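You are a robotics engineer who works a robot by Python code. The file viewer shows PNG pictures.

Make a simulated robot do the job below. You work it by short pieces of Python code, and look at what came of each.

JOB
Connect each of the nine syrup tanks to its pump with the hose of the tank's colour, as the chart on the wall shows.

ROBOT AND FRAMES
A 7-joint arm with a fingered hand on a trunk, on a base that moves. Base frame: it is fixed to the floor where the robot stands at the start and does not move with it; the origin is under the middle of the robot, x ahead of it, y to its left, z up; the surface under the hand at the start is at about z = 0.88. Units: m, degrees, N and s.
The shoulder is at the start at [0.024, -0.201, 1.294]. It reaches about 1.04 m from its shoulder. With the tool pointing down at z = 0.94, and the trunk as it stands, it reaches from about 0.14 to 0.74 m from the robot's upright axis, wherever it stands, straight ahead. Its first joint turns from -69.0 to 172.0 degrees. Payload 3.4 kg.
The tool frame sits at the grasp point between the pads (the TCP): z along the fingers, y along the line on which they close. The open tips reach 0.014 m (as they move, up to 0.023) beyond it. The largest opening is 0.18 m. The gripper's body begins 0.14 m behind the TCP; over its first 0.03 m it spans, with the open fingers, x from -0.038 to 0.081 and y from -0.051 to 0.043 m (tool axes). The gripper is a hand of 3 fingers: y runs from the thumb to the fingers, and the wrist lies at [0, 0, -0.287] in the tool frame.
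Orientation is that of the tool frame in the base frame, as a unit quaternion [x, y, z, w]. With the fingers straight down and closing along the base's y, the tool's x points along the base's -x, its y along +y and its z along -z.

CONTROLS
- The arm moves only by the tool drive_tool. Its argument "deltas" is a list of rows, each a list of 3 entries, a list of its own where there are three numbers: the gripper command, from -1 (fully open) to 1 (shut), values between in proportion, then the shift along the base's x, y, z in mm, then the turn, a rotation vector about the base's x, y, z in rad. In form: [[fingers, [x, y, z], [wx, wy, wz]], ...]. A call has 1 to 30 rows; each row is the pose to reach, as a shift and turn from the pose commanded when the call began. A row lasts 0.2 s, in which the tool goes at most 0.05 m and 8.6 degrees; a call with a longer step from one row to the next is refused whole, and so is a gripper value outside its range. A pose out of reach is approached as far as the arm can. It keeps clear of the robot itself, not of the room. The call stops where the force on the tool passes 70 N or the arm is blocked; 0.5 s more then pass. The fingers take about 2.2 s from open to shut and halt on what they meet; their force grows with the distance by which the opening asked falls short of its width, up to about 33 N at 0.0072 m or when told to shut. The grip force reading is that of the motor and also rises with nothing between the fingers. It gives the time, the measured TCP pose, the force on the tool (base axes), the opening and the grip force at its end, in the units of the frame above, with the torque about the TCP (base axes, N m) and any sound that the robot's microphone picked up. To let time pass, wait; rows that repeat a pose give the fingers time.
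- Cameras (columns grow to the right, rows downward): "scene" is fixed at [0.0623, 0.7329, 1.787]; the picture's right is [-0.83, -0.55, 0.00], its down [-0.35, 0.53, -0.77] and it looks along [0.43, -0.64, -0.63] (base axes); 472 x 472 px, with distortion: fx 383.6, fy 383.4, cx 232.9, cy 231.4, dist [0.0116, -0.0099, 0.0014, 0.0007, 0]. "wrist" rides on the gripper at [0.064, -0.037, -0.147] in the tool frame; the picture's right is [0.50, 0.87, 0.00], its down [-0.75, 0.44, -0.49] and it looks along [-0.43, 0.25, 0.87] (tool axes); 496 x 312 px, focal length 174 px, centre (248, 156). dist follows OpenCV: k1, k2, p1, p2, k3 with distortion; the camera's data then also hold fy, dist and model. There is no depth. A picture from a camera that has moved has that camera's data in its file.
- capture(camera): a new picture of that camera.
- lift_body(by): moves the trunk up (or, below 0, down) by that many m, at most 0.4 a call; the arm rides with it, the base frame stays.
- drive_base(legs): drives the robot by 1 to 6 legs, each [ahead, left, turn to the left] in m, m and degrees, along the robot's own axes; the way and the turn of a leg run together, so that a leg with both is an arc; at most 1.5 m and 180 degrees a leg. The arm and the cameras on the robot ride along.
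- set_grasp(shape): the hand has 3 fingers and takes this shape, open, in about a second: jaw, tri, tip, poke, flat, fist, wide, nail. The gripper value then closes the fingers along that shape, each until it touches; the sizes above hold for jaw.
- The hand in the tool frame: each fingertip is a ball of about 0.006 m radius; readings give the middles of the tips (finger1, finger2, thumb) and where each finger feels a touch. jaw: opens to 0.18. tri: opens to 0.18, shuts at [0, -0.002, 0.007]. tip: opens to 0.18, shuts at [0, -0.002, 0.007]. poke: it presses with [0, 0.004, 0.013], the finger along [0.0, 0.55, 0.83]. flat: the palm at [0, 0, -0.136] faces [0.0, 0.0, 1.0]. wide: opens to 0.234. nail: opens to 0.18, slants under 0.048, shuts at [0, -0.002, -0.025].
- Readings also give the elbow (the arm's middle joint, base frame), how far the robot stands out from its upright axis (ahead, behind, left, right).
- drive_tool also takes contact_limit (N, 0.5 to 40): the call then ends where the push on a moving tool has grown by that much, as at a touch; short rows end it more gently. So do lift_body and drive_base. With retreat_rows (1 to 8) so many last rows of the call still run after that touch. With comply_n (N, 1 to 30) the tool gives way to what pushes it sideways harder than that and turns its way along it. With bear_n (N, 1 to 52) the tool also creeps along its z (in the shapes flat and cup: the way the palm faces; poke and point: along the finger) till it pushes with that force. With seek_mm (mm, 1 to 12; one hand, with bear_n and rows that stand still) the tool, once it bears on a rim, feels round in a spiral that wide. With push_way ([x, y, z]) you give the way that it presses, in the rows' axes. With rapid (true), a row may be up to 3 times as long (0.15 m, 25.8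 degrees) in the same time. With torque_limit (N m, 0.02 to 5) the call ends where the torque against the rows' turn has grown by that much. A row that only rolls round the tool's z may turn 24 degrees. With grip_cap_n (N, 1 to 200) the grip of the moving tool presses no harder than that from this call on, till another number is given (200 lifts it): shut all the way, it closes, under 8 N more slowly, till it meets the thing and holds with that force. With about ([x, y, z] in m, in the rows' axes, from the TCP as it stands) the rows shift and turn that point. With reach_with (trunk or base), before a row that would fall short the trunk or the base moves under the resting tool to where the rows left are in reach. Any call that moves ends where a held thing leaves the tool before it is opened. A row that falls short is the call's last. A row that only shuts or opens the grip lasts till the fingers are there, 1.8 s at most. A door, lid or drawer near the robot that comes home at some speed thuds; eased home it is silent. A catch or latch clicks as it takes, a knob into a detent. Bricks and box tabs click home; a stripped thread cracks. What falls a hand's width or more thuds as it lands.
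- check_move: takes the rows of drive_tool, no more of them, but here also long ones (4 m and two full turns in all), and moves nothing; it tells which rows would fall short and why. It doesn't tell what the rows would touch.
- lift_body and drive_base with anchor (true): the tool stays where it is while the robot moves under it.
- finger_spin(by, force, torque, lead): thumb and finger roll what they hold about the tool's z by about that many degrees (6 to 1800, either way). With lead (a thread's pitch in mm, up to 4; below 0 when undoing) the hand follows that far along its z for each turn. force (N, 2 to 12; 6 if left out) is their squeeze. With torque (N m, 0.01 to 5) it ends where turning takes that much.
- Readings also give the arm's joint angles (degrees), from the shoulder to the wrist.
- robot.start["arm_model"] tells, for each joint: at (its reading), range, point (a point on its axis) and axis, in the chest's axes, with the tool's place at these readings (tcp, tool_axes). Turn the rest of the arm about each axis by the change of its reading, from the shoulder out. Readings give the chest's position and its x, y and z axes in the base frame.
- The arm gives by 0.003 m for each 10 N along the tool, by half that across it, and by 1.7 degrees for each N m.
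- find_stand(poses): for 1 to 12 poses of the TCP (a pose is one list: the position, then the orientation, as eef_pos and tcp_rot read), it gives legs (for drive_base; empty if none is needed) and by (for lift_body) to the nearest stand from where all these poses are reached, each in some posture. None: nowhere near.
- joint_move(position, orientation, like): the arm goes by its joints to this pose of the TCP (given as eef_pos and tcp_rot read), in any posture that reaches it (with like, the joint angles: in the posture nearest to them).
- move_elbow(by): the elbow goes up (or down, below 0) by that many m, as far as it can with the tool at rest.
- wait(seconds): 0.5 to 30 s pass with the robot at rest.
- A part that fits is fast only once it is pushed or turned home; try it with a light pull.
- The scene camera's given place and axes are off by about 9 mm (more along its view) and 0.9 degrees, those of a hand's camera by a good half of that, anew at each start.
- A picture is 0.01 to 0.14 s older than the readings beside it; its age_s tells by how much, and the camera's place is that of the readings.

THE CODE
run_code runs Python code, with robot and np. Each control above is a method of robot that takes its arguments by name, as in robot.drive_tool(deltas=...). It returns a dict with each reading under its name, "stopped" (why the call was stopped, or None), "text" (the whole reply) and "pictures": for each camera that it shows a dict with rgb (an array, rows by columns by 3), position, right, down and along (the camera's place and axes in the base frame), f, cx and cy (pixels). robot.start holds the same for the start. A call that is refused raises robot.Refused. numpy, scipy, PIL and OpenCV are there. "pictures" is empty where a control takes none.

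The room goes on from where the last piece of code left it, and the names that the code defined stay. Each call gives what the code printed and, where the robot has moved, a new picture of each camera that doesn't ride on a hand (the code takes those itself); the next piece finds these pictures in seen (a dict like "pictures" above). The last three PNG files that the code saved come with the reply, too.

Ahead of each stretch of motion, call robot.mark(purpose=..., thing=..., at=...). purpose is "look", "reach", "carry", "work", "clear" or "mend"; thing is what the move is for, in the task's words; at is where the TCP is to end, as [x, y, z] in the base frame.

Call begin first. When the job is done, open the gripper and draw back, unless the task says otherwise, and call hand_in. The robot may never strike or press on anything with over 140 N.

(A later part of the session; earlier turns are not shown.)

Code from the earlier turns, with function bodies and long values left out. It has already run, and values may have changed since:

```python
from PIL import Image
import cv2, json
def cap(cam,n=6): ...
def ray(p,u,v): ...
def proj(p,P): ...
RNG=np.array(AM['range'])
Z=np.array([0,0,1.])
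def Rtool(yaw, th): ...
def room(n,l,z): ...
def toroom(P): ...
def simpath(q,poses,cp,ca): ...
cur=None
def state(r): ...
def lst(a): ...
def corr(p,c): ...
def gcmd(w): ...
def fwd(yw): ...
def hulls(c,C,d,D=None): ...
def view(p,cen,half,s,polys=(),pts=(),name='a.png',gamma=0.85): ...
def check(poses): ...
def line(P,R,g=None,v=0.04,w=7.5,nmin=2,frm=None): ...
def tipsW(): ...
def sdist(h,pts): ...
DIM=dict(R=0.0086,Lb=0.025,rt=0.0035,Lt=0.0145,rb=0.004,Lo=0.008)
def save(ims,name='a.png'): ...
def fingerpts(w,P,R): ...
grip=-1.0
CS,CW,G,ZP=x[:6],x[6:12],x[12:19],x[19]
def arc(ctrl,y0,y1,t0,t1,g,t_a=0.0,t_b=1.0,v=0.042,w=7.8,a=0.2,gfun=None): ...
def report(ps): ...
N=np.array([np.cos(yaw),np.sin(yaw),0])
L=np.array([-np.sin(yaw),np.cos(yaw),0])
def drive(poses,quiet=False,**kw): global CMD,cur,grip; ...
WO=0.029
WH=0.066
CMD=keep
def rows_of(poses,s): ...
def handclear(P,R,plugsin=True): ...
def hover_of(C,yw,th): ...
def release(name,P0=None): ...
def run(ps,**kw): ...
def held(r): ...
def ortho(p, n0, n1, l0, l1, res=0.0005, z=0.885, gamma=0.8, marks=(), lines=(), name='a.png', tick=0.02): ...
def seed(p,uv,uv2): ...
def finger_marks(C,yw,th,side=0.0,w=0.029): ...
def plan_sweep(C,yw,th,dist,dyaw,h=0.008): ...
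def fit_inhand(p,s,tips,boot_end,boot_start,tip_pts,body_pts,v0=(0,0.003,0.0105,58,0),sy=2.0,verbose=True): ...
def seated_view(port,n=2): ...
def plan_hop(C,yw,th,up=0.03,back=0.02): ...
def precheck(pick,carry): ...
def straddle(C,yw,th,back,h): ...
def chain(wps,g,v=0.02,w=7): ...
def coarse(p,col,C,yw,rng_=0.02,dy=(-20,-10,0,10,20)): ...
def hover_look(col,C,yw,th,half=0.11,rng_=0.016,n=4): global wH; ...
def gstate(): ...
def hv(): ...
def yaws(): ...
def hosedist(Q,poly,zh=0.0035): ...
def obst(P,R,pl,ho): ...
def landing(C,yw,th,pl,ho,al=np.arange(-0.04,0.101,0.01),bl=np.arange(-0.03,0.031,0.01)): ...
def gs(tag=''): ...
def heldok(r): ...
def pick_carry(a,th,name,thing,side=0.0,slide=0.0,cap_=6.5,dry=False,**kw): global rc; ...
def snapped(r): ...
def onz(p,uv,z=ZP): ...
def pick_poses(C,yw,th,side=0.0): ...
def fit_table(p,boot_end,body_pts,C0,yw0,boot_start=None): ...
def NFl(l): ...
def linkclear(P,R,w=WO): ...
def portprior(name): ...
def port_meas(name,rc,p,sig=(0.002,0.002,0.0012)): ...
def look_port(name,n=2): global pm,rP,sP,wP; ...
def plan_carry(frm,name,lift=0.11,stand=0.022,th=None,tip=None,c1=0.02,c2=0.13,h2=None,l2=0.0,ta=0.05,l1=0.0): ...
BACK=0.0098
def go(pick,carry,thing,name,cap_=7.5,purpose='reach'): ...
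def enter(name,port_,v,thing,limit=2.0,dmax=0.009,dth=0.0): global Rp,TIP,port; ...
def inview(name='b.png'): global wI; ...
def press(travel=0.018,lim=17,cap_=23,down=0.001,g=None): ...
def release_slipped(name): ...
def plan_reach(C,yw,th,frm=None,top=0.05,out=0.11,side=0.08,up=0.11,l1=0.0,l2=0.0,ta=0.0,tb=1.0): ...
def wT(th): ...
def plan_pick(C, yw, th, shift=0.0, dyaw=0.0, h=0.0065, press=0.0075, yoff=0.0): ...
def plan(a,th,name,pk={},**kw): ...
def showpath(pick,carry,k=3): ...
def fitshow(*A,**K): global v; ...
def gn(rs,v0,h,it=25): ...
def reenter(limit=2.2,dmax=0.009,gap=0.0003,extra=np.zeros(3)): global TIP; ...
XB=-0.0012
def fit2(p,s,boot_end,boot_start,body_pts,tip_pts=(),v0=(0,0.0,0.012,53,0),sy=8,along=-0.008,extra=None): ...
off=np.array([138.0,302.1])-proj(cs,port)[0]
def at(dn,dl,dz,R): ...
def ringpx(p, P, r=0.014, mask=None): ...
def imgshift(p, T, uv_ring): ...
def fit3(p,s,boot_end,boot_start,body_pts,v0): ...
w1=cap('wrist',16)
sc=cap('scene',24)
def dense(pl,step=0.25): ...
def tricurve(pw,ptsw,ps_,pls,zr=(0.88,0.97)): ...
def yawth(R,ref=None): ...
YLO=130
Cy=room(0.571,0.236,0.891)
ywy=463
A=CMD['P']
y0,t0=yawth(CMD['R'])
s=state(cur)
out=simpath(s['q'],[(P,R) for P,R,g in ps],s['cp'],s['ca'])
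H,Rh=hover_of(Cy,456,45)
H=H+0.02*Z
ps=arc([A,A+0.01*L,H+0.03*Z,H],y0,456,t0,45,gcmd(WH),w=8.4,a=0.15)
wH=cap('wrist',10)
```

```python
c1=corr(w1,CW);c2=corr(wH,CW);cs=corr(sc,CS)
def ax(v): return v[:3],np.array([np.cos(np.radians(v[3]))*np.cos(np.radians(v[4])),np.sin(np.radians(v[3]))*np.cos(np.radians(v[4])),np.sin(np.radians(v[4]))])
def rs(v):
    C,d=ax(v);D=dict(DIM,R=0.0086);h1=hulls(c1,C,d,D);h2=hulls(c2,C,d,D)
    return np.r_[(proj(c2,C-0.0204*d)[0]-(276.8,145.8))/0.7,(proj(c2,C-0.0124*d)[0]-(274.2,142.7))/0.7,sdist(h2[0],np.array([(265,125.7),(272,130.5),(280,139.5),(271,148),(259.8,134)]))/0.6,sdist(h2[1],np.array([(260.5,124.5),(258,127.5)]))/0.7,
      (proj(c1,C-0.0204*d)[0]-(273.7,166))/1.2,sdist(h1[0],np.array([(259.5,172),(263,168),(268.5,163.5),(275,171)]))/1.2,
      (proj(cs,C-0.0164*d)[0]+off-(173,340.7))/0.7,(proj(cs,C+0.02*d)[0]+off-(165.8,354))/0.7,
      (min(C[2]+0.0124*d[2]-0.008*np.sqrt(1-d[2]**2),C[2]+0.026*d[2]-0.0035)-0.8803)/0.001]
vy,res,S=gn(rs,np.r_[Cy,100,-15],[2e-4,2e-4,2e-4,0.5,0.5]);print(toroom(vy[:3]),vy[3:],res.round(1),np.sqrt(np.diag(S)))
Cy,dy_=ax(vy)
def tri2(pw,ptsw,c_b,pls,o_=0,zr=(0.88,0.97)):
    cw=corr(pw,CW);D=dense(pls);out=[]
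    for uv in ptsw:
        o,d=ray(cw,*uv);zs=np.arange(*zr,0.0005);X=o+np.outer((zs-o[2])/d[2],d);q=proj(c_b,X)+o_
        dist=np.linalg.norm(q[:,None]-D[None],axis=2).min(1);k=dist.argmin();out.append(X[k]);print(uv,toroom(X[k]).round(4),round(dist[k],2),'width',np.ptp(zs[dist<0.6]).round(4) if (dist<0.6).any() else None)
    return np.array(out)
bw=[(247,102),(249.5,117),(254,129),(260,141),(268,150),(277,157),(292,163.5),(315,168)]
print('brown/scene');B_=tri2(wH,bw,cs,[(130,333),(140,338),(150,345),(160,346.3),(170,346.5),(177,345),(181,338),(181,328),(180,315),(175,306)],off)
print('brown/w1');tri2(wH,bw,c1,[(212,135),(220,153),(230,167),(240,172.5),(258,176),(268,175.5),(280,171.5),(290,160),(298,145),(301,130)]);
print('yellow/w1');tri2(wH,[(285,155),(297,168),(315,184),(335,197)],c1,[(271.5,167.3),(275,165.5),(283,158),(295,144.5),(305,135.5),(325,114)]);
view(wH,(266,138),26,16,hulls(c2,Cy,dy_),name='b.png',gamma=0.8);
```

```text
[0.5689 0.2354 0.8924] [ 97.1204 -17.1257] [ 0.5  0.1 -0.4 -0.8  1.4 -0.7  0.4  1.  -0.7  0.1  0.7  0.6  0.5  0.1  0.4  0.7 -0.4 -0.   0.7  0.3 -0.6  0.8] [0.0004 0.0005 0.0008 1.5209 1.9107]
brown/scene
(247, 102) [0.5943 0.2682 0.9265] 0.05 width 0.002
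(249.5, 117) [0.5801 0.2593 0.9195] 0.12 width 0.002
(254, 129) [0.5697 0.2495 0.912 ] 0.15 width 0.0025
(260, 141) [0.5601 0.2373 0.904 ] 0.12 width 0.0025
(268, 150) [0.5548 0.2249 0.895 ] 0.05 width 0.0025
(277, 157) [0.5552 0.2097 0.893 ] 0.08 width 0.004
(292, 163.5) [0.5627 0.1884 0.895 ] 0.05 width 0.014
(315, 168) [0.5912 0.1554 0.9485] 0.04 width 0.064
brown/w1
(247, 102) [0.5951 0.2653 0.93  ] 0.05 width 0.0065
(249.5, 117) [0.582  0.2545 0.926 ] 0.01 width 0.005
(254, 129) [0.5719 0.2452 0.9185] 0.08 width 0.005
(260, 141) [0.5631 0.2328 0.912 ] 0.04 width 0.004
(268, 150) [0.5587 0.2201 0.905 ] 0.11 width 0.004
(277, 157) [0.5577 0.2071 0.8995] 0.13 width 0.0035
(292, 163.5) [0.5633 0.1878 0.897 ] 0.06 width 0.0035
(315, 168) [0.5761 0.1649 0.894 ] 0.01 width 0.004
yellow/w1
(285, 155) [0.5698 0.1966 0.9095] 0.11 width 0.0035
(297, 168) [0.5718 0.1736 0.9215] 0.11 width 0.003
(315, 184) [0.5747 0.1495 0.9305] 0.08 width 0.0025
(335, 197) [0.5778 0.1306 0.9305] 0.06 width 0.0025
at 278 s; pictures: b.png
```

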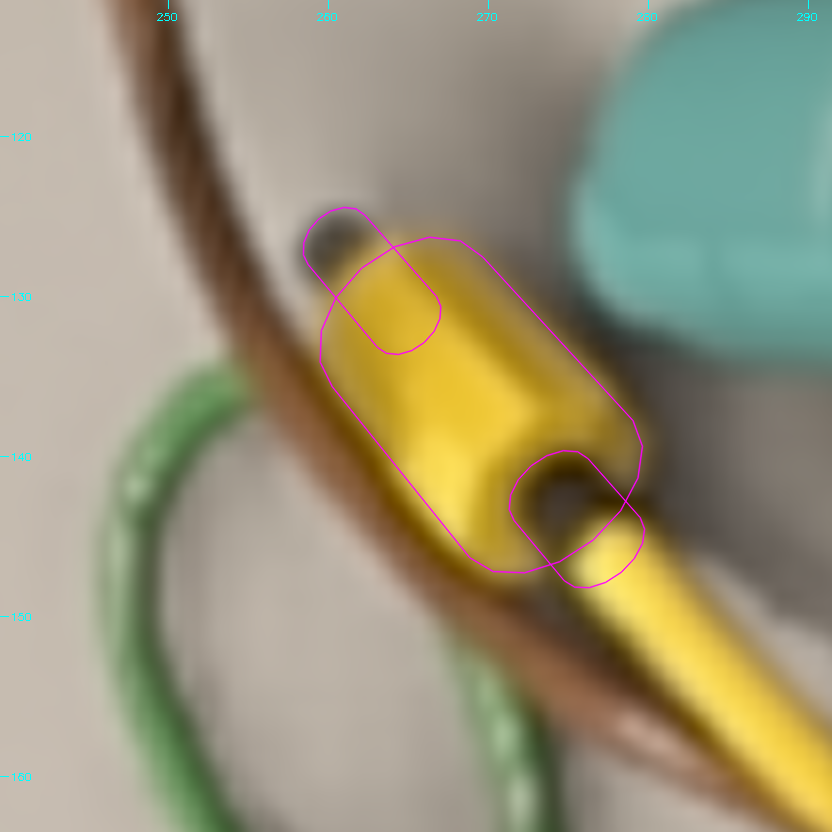

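```python
def fpose(Q,yw,th,w=WO):
    R=Rtool(yw,th);return Q-R@np.array([0,(0.0065+w/2)/2,0.007]),R
g=gcmd(WO);A=CMD['P']
P1,R1=fpose(room(0.571,0.194,0.9105),457,45);P2,R2=fpose(room(0.604,0.194,0.9105),455,45);P3,R3=fpose(room(0.596,0.194,0.9115),454,45)
ps=arc([A,A-0.012*L,P1+0.02*Z,P1],456,457,45,45,g,v=0.02,a=0.3)+line(P2,R2,g,v=0.012,frm=dict(P=P1,R=R1))+line(P3,R3,g,v=0.012,frm=dict(P=P2,R=R2));report(ps)
robot.mark(purpose='mend',thing='yellow hose',at=lst(P3))
r=drive(ps)
wH=cap('wrist',10);sc=cap('scene',10)
save([view(wH,(252,135),36,12,name=None,gamma=0.7),view(sc,(171,335),36,12,name=None,gamma=0.7)],'b.png')
```

```text
rows 10 clear rack 0.019 table 0.030 | every row is in reach
t=280.6 room [0.5961 0.1971 0.9245] err [-0.1  0.6  0.6] F [-0.4 -0.3  0.2] w 0.028 gf 0.0 q [  84   58 -130   90  -15   20 -100] elb [ 0.4  -0.24  1.34]
at 282 s; pictures: scene, b.png
```

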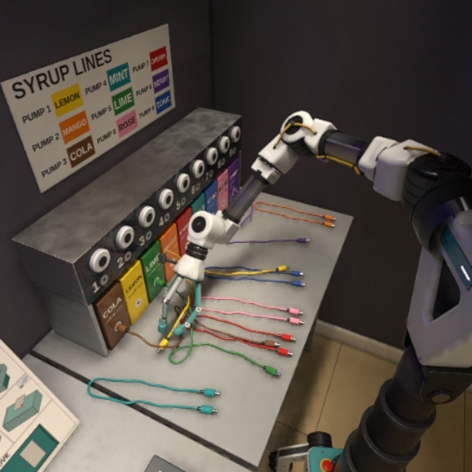

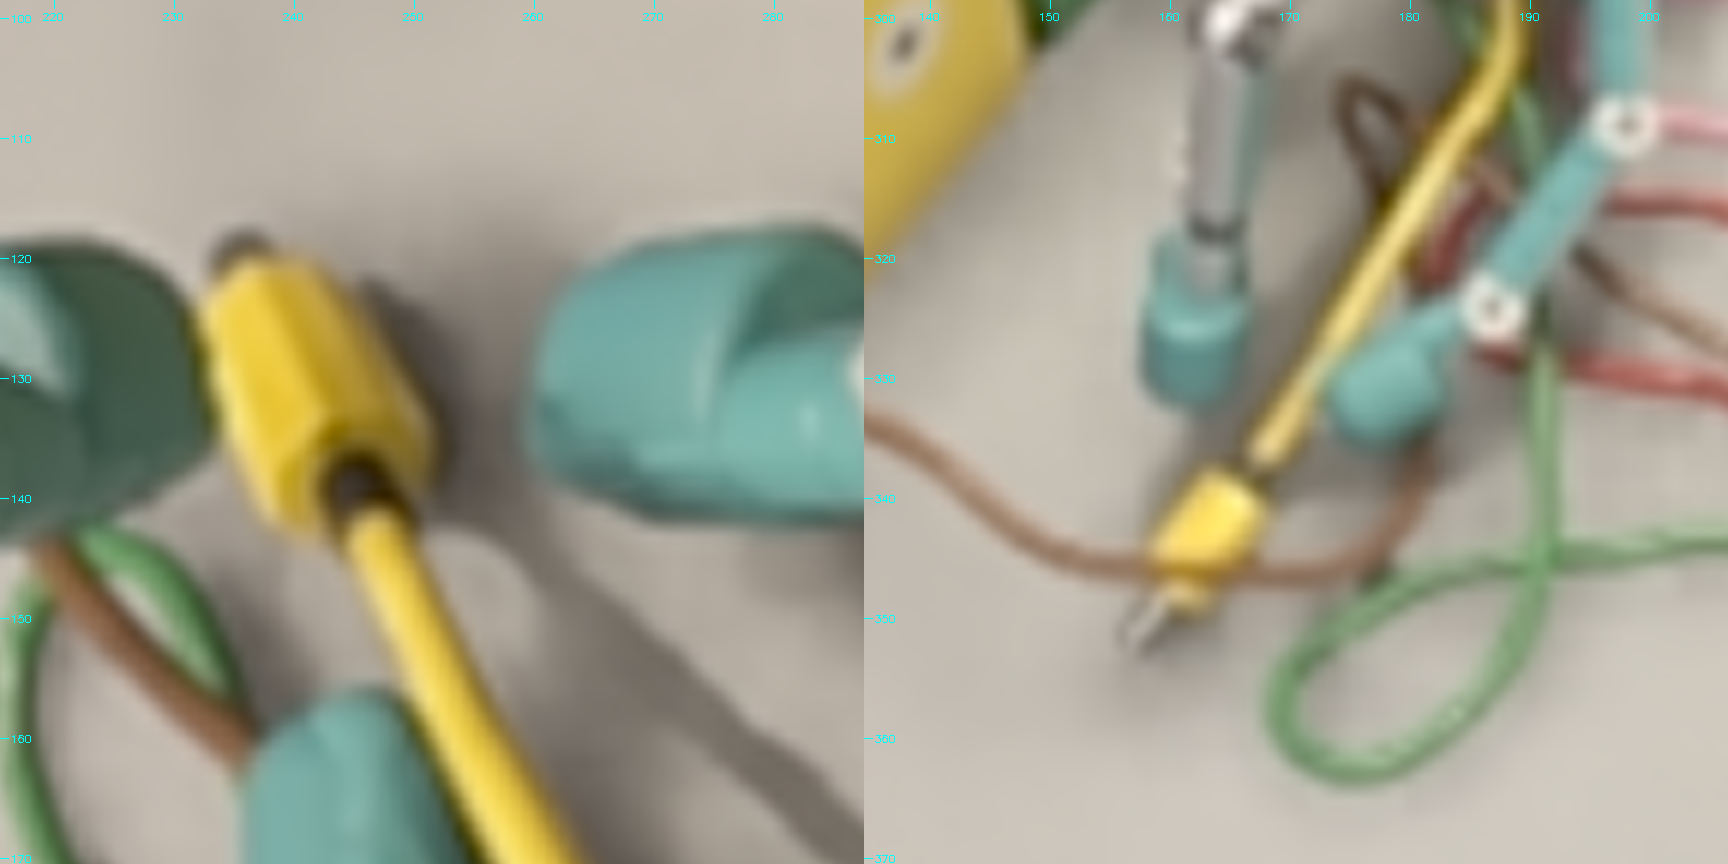

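```python
c2=corr(wH,CW)
def rs(v):
    C,d=ax(v);D=dict(DIM,R=0.0086);h2=hulls(c2,C,d,D)
    return np.r_[(proj(c2,C-0.0204*d)[0]-(247.2,143.2))/0.7,(proj(c2,C-0.0124*d)[0]-(245.2,139.2))/0.7,sdist(h2[0],np.array([(238.5,119.6),(242,120.5),(247,126.8),(252.3,136),(240,143.3),(235,135),(232,124.5)]))/0.6,sdist(h2[1],np.array([(236,117.5),(233.3,119.5)]))/0.7,
      (proj(cs,C-0.0164*d)[0]+off-(167,338))/0.7,(proj(cs,C+0.02*d)[0]+off-(158,350.8))/0.7,
      (min(C[2]+0.0124*d[2]-0.008*np.sqrt(1-d[2]**2),C[2]+0.026*d[2]-0.0035)-0.8803)/0.001]
vy,res,S=gn(rs,np.r_[Cy+0.025*N,85,-17],[2e-4,2e-4,2e-4,0.5,0.5]);print(toroom(vy[:3]),vy[3:],res.round(1),np.sqrt(np.diag(S)))
Cy,dy_=ax(vy)
save([view(wH,(243,132),24,16,hulls(c2,Cy,dy_),name=None,gamma=0.8)],'b.png')
for yh in(vy[3]+360+3,vy[3]+360+7):
    Q=Cy-0.009*dy_;Q[2]=0.8872;P,R=fpose(Q,yh,44,0.016)
    F=toroom(fingerpts(WO,P,R));print(yh,toroom(P).round(4),handclear(P,R),F[[0,10,19,39,40,50,59,79]].round(3))
```

```text
[0.5911 0.2362 0.8922] [ 87.296  -16.3736] [ 0.1 -0.1 -0.3 -0.9  1.3 -0.   0.4  1.   0.4  0.8  1.2 -0.3 -0.4 -0.4  1.3 -0.1 -1.   0.8] [0.0005 0.0006 0.0008 1.5172 1.7797]
450.29599091647833 [0.5894 0.2281 0.8973] (np.float64(0.04023649159160382), np.float64(0.0040273582235466066)) [[0.607 0.223 0.885]
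 [0.616 0.206 0.891]
 [0.625 0.191 0.896]
 [0.633 0.151 0.925]
 [0.571 0.228 0.885]
 [0.557 0.215 0.891]
 [0.545 0.203 0.896]
 [0.526 0.167 0.925]]
454.29599091647833 [0.5894 0.2281 0.8973] (np.float64(0.03448043554687376), np.float64(0.0040273582235466066)) [[0.607 0.224 0.885]
 [0.618 0.208 0.891]
 [0.627 0.194 0.896]
 [0.638 0.154 0.925]
 [0.571 0.227 0.885]
 [0.558 0.213 0.891]
 [0.547 0.2   0.896]
 [0.53  0.163 0.925]]
at 282 s; pictures: b.png
```

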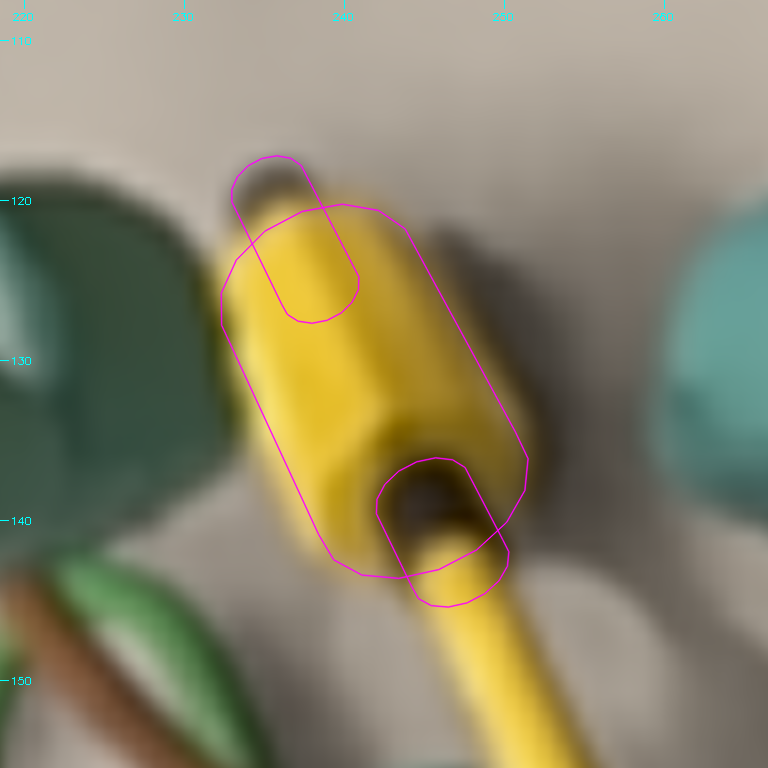

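```python
g=gcmd(WO);A=CMD['P'];y0,t0=yawth(CMD['R']);th=41;yh=451.5
Q=Cy-0.0102*dy_;s_=-fwd(yh+90)
def fp(ds,z,yw=yh): q=Q+ds*s_;q[2]=z;return fpose(q,yw,th,0.017)
Pa,Ra=fp(0,0.910);Pb,_=fp(0,0.8975);Pc,_=fp(0.0105,0.8965);Pd,Rd=fp(0.0062,0.8885)
ps=arc([A,A+0.012*L+0.003*Z,Pa+0.004*Z,Pb],y0,yh,t0,th,g,v=0.014,a=0.3)+[(Pb*0.5+Pc*0.5,Ra,g),(Pc,Ra,g),(Pc*0.4+Pd*0.6,Ra,g),(Pd,Rd,g),(Pd,Rd,g)];report(ps)
robot.mark(purpose='mend',thing='yellow hose plug',at=lst(Pd))
r=drive(ps);gs('open');w0=cap('wrist',2)
gg=gcmd(0.008);r=drive([(Pd,Rd,gg)]*3,grip_cap_n=8);gs('closed');w1=cap('wrist',2)
save([view(x,(248,138),30,13,name=None,gamma=0.8) for x in(w0,w1)],'b.png')
```

```text
rows 10 clear rack 0.027 table 0.004 | every row is in reach
t=284.6 room [0.5963 0.2268 0.9015] err [ 0.9 -0.   2.8] F [ 1.9 -1.5  5.9] w 0.0276 gf 0.0 q [  86   51 -134   89  -16   14  -92] elb [ 0.42 -0.2   1.34]  
      touch [None, [-0.0234, 0.0101, 0.0086], None] tips [[0.0179, 0.0106, 0.0071], [-0.015, 0.0089, 0.0056], [0.0001, -0.0209, 0.0078]]
   open F y 9.8 halfx 16.4  T y -20.9  dy 30.6 dz 1.5 gf 0.0 touch [False, True, False]  W [0.8891 0.8915 0.9094]
t=286.3 room [0.595  0.2268 0.8991] err [-0.4 -0.   0.4] F [ 0.5 -0.9  2.9] w 0.0074 gf 0.1 q [  85   51 -134   89  -16   13  -92] elb [ 0.42 -0.2   1.34]  
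      touch [None, [-0.0173, 0.0047, 0.0084], None] tips [[0.0077, 0.0055, 0.0061], [-0.0089, 0.0046, 0.007], [0.0001, -0.0101, 0.0068]]
   closed F y 5.0 halfx 8.3  T y -10.1  dy 15.1 dz 0.2 gf 0.1 touch [False, True, False]  W [0.8908 0.8909 0.9006]
at 286 s; pictures: scene, b.png
```

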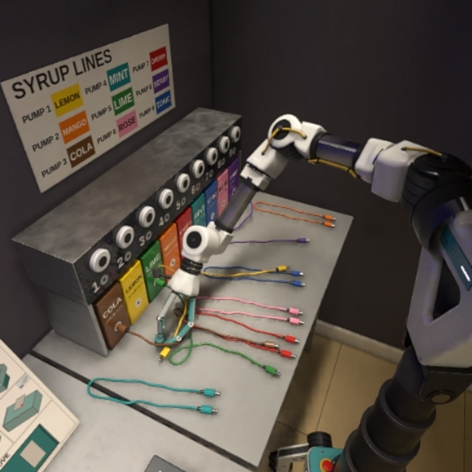

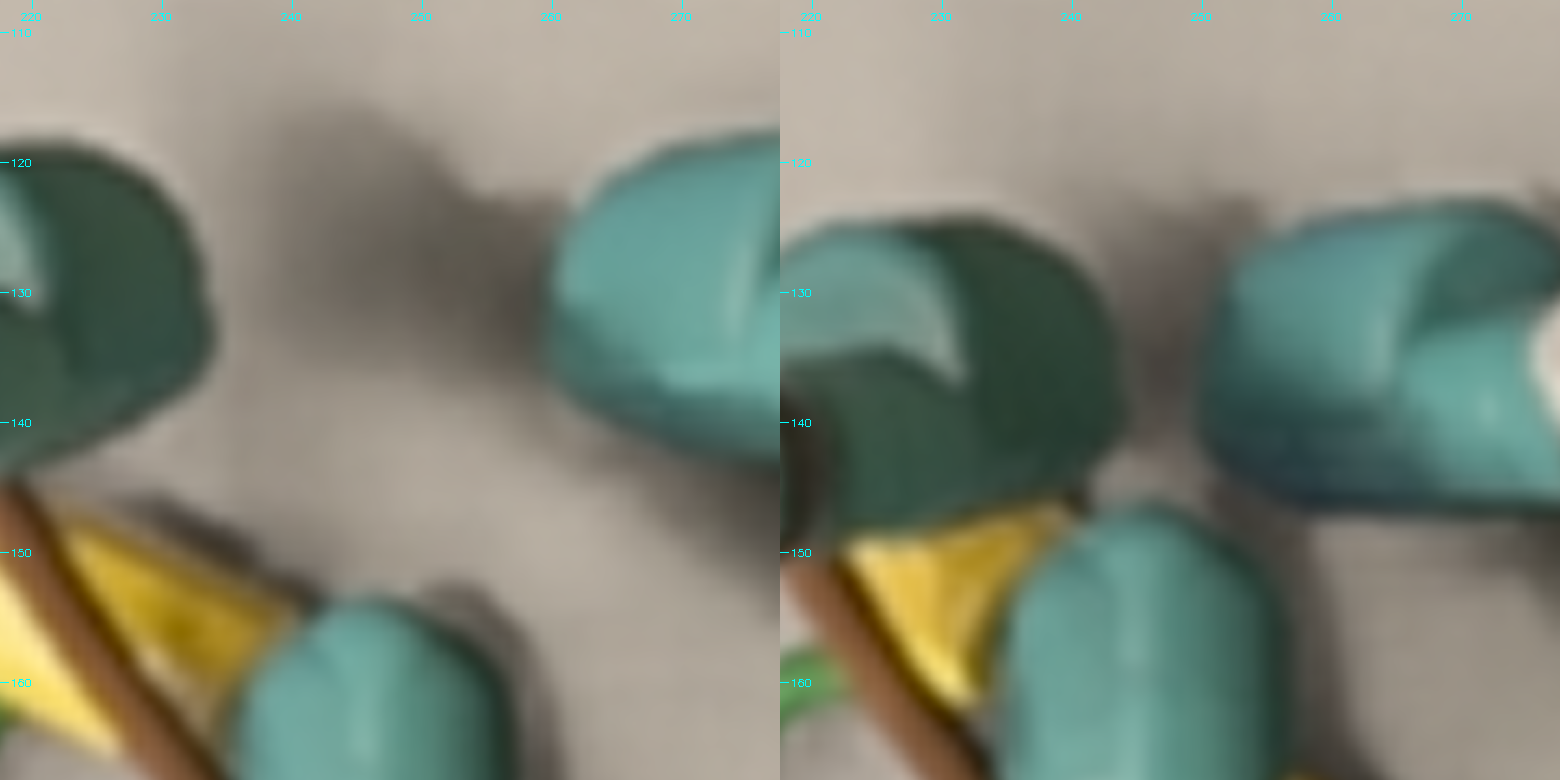

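```python
A=CMD['P'];E=room(0.580,0.205,0.955);Re=Rtool(454,45)
robot.mark(purpose='mend',thing='yellow hose plug',at=lst(E))
ps=arc([A,A+0.025*Z-0.003*L,E-0.01*Z,E],yh,454,41,45,gg,v=0.02,a=0.3,gfun=lambda t:gg if t<0.3 else gcmd(WH))
r=drive(ps)
wH=cap('wrist',10);sc=cap('scene',10)
save([view(wH,(258,140),40,11,name=None,gamma=0.7),view(sc,(171,338),40,11,name=None,gamma=0.7)],'b.png')
```

```text
t=287.9 room [0.5824 0.2049 0.9553] err [ 2.4 -0.1  0.3] F [ 3.7  1.2 -0.3] w 0.0686 gf 0.2 q [  88   60 -131   95  -22   18  -92] elb [ 0.39 -0.24  1.36]
at 288 s; pictures: scene, b.png
```

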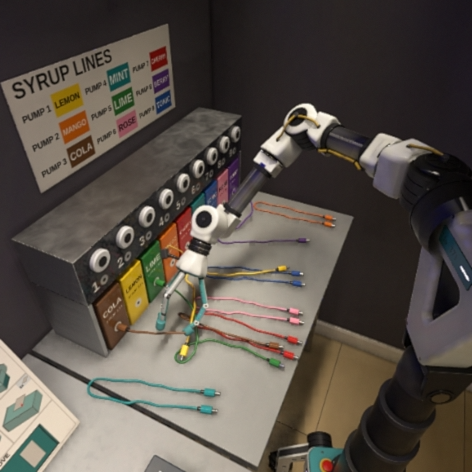

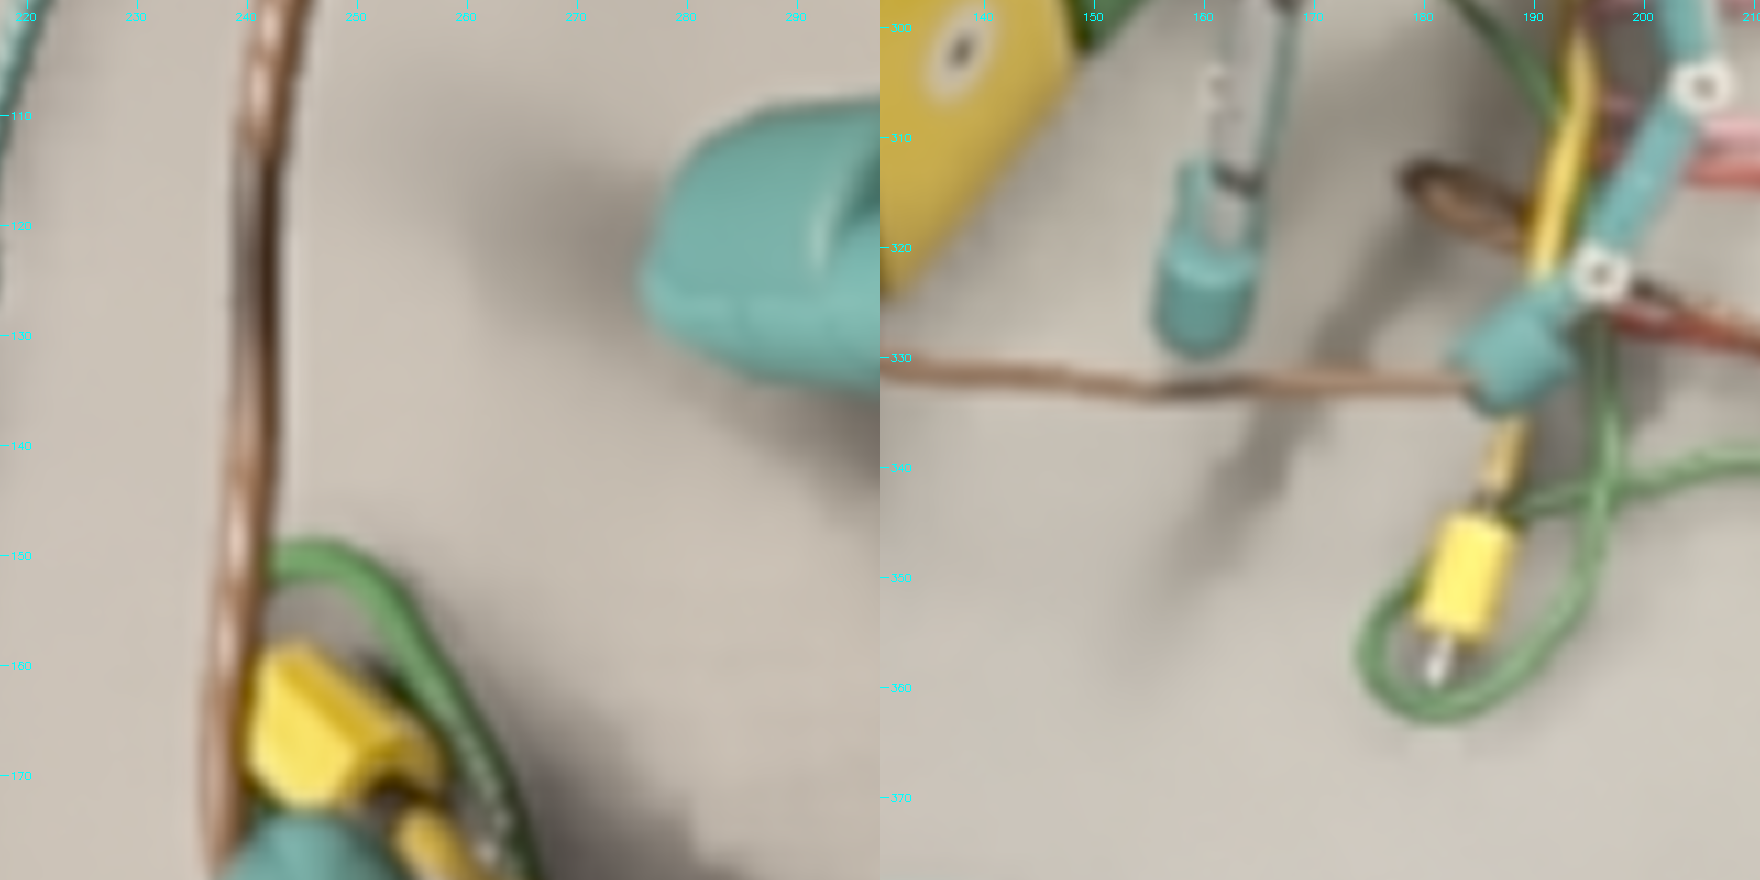

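```python
save([view(wH,(262,190),55,8,name=None,gamma=0.7),view(sc,(190,325),22,20,name=None,gamma=0.7)],'b.png')
view(wH,(280,156),156,3,name='c.png',gamma=0.7);print(toroom(tipsW()).round(4),cur.get('touch'))
```

```text
[[0.6157 0.1923 0.9359]
 [0.5434 0.197  0.9352]
 [0.585  0.2375 0.9774]] None
at 288 s; pictures: b.png, c.png
```

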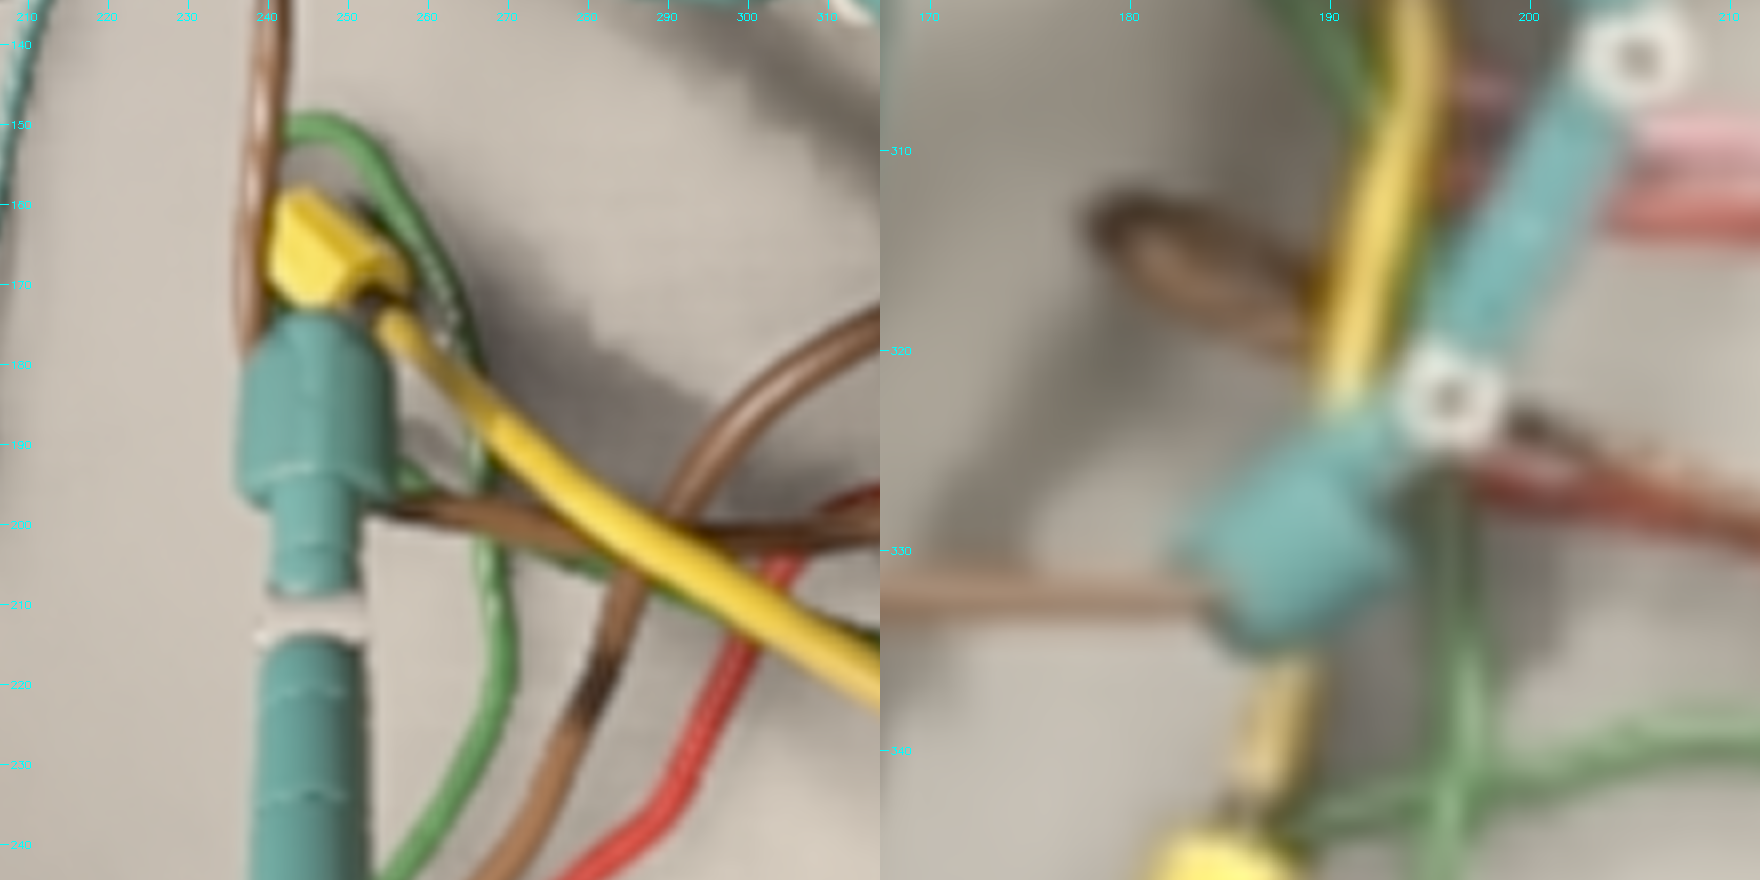

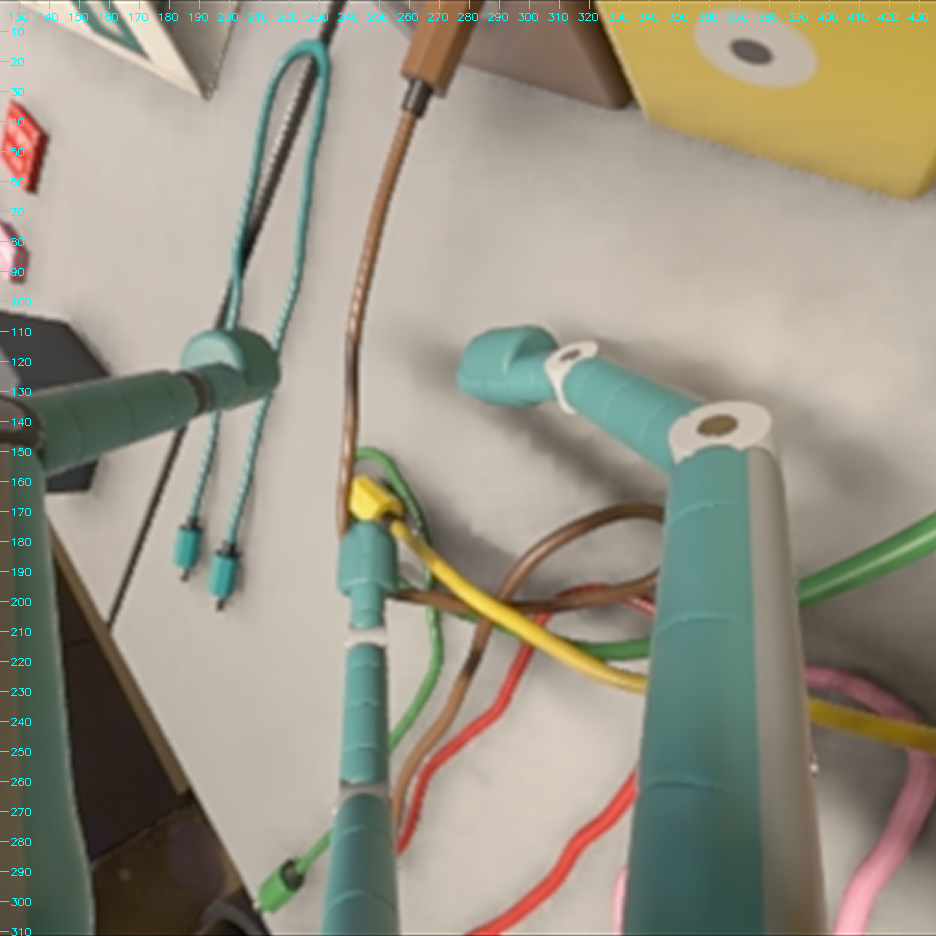

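```python
A=CMD['P'].copy();R=CMD['R'];g=gcmd(0.012)
robot.mark(purpose='mend',thing='brown hose, caught on a fingertip',at=lst(A+0.01*N))
r=drive([(A+0.004*N,R,gcmd(0.04)),(A+0.009*N+0.002*Z,R,g),(A+0.01*N+0.003*Z,R,g)])
wH=cap('wrist',6);sc=cap('scene',10)
save([view(wH,(262,165),55,8,name=None,gamma=0.7),view(sc,(175,322),27,16,name=None,gamma=0.7)[:880]] if 0 else [view(wH,(262,165),54,8,name=None,gamma=0.7),view(sc,(175,322),27,16,name=None,gamma=0.7)],'b.png')
```

```text
t=289.4 room [0.5902 0.2051 0.9586] err [0.2 0.1 0.6] F [-0.7 -0.4  0. ] w 0.0153 gf 3.7 q [  86   59 -128   92  -24   21  -89] elb [ 0.39 -0.25  1.35]
at 289 s; pictures: scene, b.png
```

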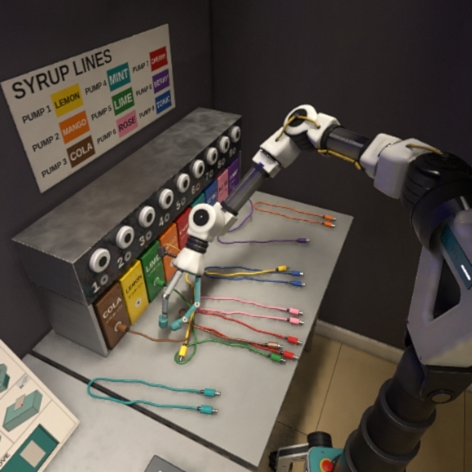

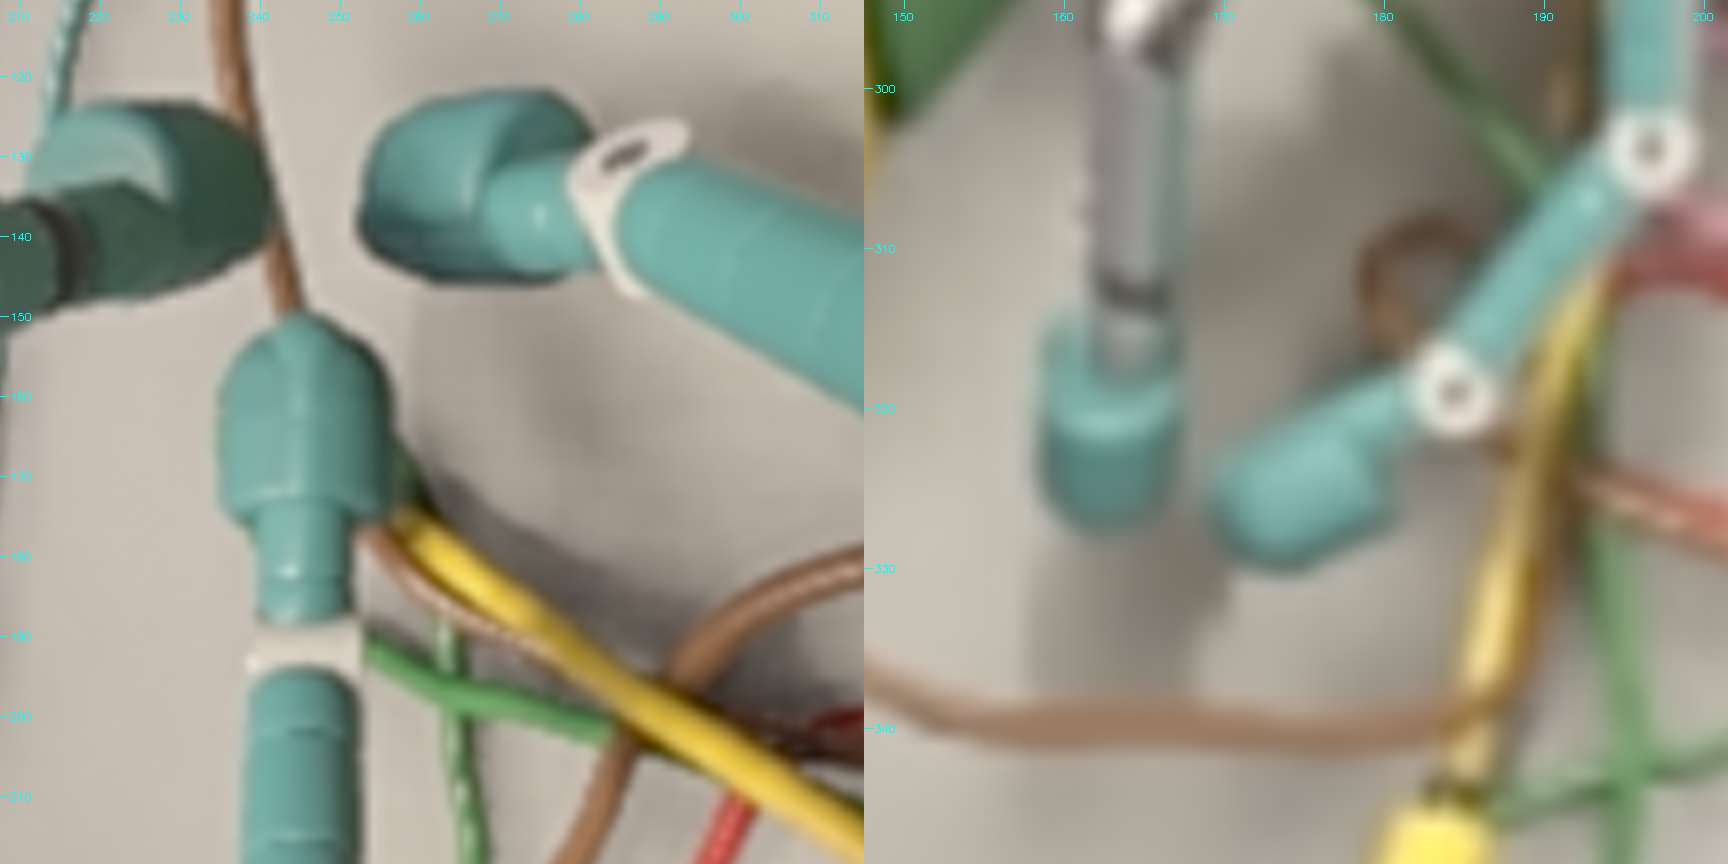

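```python
A=CMD['P'].copy();y0,t0=yawth(CMD['R'],400);H=room(0.525,0.228,0.955)
ps=arc([A,A+0.02*Z-0.01*N,H+0.025*Z,H],y0,388,t0,10,gcmd(WH),w=8.4,a=0.15,gfun=lambda t:grip if t<0.3 else gcmd(0.056));report(ps)
robot.mark(purpose='mend',thing='yellow hose plug',at=lst(H))
r=drive(ps)
wH=cap('wrist',10);sc=cap('scene',10)
save([view(wH,(255,145),54,8,name=None,gamma=0.7),view(sc,(185,345),27,16,name=None,gamma=0.7)],'b.png')
ortho(wH,0.40,0.66,0.08,0.36,res=0.0004,z=0.89,name='c.png',gamma=0.7);
```

```text
rows 11 clear rack 0.038 table 0.048 | every row is in reach
t=292.5 room [0.5225 0.2284 0.955 ] err [-2.5  0.4  0. ] F [0.3 0.4 0.8] w 0.0561 gf 0.1 q [ 100   34 -124   98  -96   56   68] elb [ 0.46 -0.09  1.43]
at 292 s; pictures: scene, b.png, c.png
```

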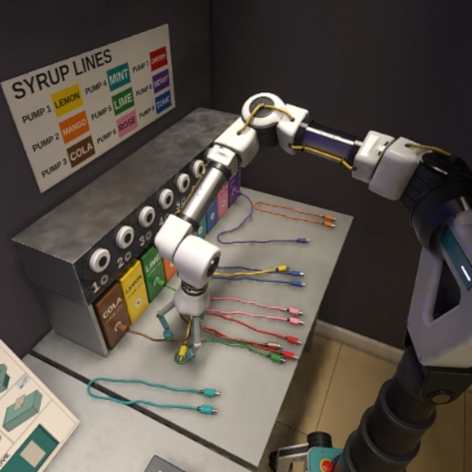

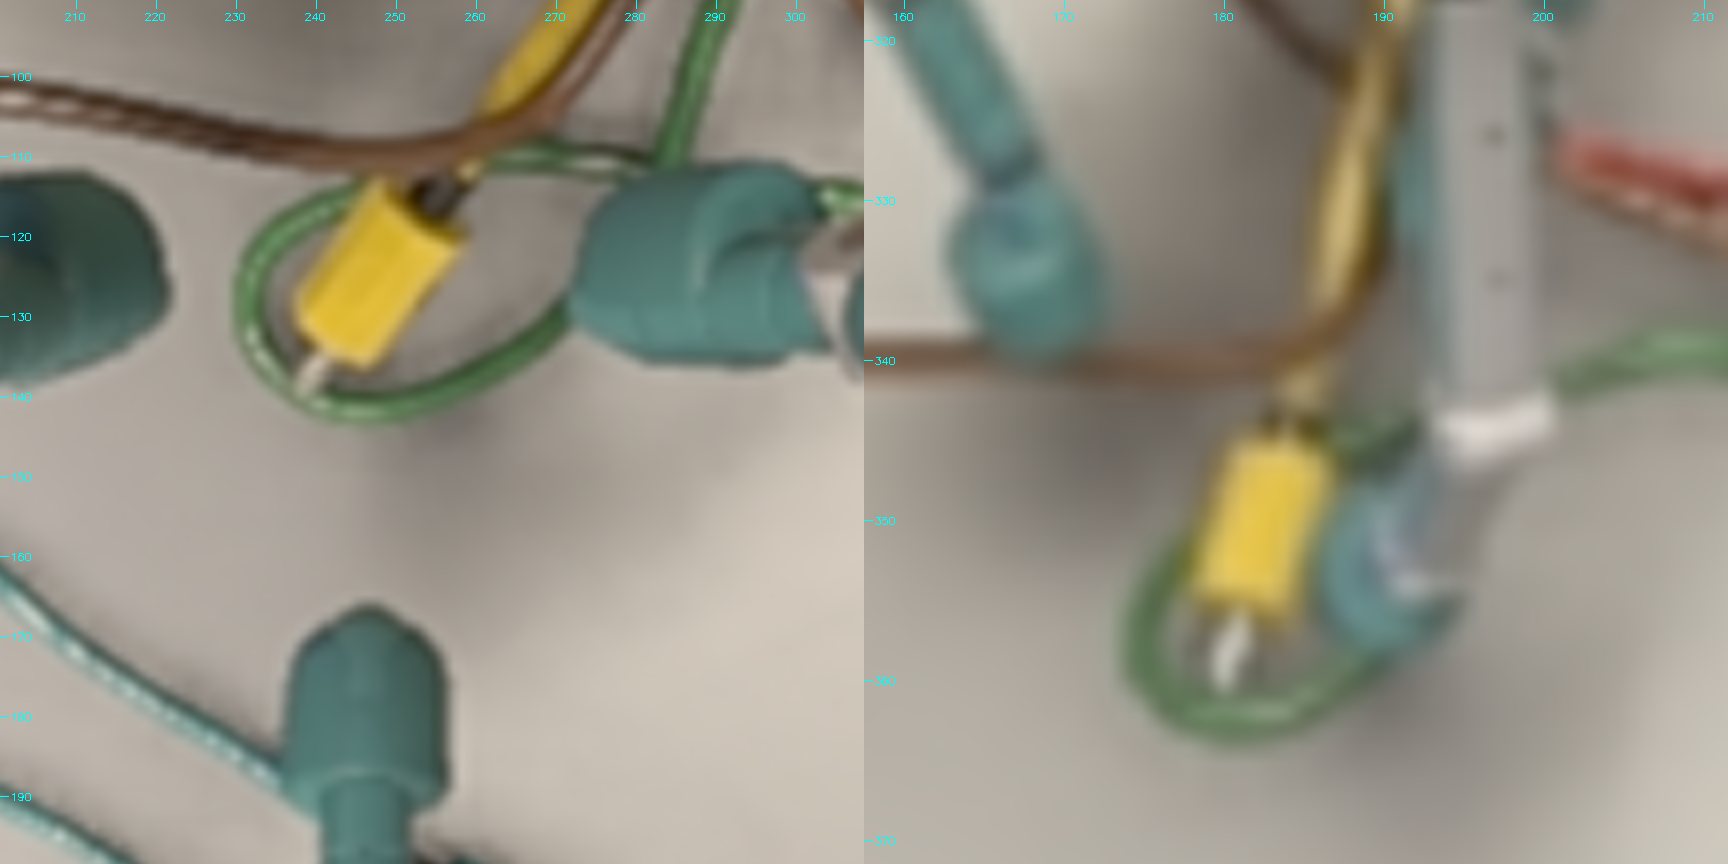

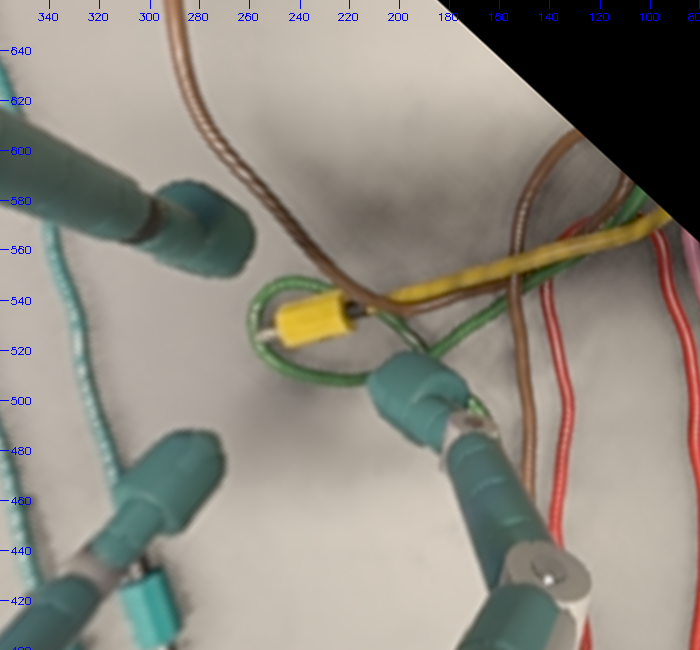

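```python
wH=cap('wrist',4);sc=cap('scene',6)
print(cur['text'])
print(CMD, grip, DIM, BACK, XB, G, CW, CS, off)
Image.fromarray(cv2.resize(np.clip(255*(sc['rgb']/255)**0.8,0,255).astype(np.uint8),None,fx=2.2,fy=2.2,interpolation=cv2.INTER_CUBIC)).save('s.png')
Image.fromarray(cv2.resize(np.clip(255*(wH['rgb']/255)**0.7,0,255).astype(np.uint8),None,fx=2.4,fy=2.4,interpolation=cv2.INTER_CUBIC)).save('w.png')
ortho(sc,0.24,0.74,-0.6,0.42,res=0.0008,name='o.png',tick=0.05)
```

```text
time: 292.5
eef_pos: [0.4817, 0.3052, 0.955]
tcp_rot: [0.851, -0.517, 0.045, -0.074]
ft_force: [0.2, 0.4, 0.8]
moment: [-0.02, -0.02, 0.02]
gripper_width: 0.0561
grip_force: 0.1
shape: tri
fingertips: [[0.0296, 0.017, 0.007], [-0.0298, 0.0172, 0.0073], [0.0001, -0.0337, 0.0069]]
joint angles: [99.5, 34.5, -124.3, 97.5, -96.2, 56.4, 67.8]
elbow: [0.4635, -0.0191, 1.4263]
joints allow a turn about the tool's z of: [100.0, -240.0]
trunk travel left (down, up): [-0.493, 0.05]
robot x, y, heading: [-0.0387, 0.1468, 30.2]
stands out: [0.597, 0.284, 0.269, 0.487]
chest position: [-0.0324, 0.1451, 1.3868]
chest axes: [[0.8651, 0.5017, -0.0046], [-0.5016, 0.8651, 0.0037], [0.0059, -0.0009, 1.0]]
{'P': array([0.4842, 0.3052, 0.955 ]), 'R': array([[ 0.4695, -0.8695,  0.1533],
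       [-0.8829, -0.4623,  0.0815],
       [ 0.    , -0.1736, -0.9848]])} 0.37777777777777777 {'R': 0.0084, 'Lb': 0.0247, 'rt': 0.0033, 'Lt': 0.0135, 'rb': 0.0038, 'Lo': 0.008} 0.0098 -0.0012 [ 0.7139  0.0148  0.1527  0.0898  0.9404  1.1213 -0.0015] [-0.005   0.0001 -0.0179  0.0013  0.0008 -0.0042] [-0.0043 -0.0077 -0.0092  0.016  -0.0054  0.0027] [ 0.1736 -0.0627]
at 292 s; pictures: s.png, w.png, o.png
```

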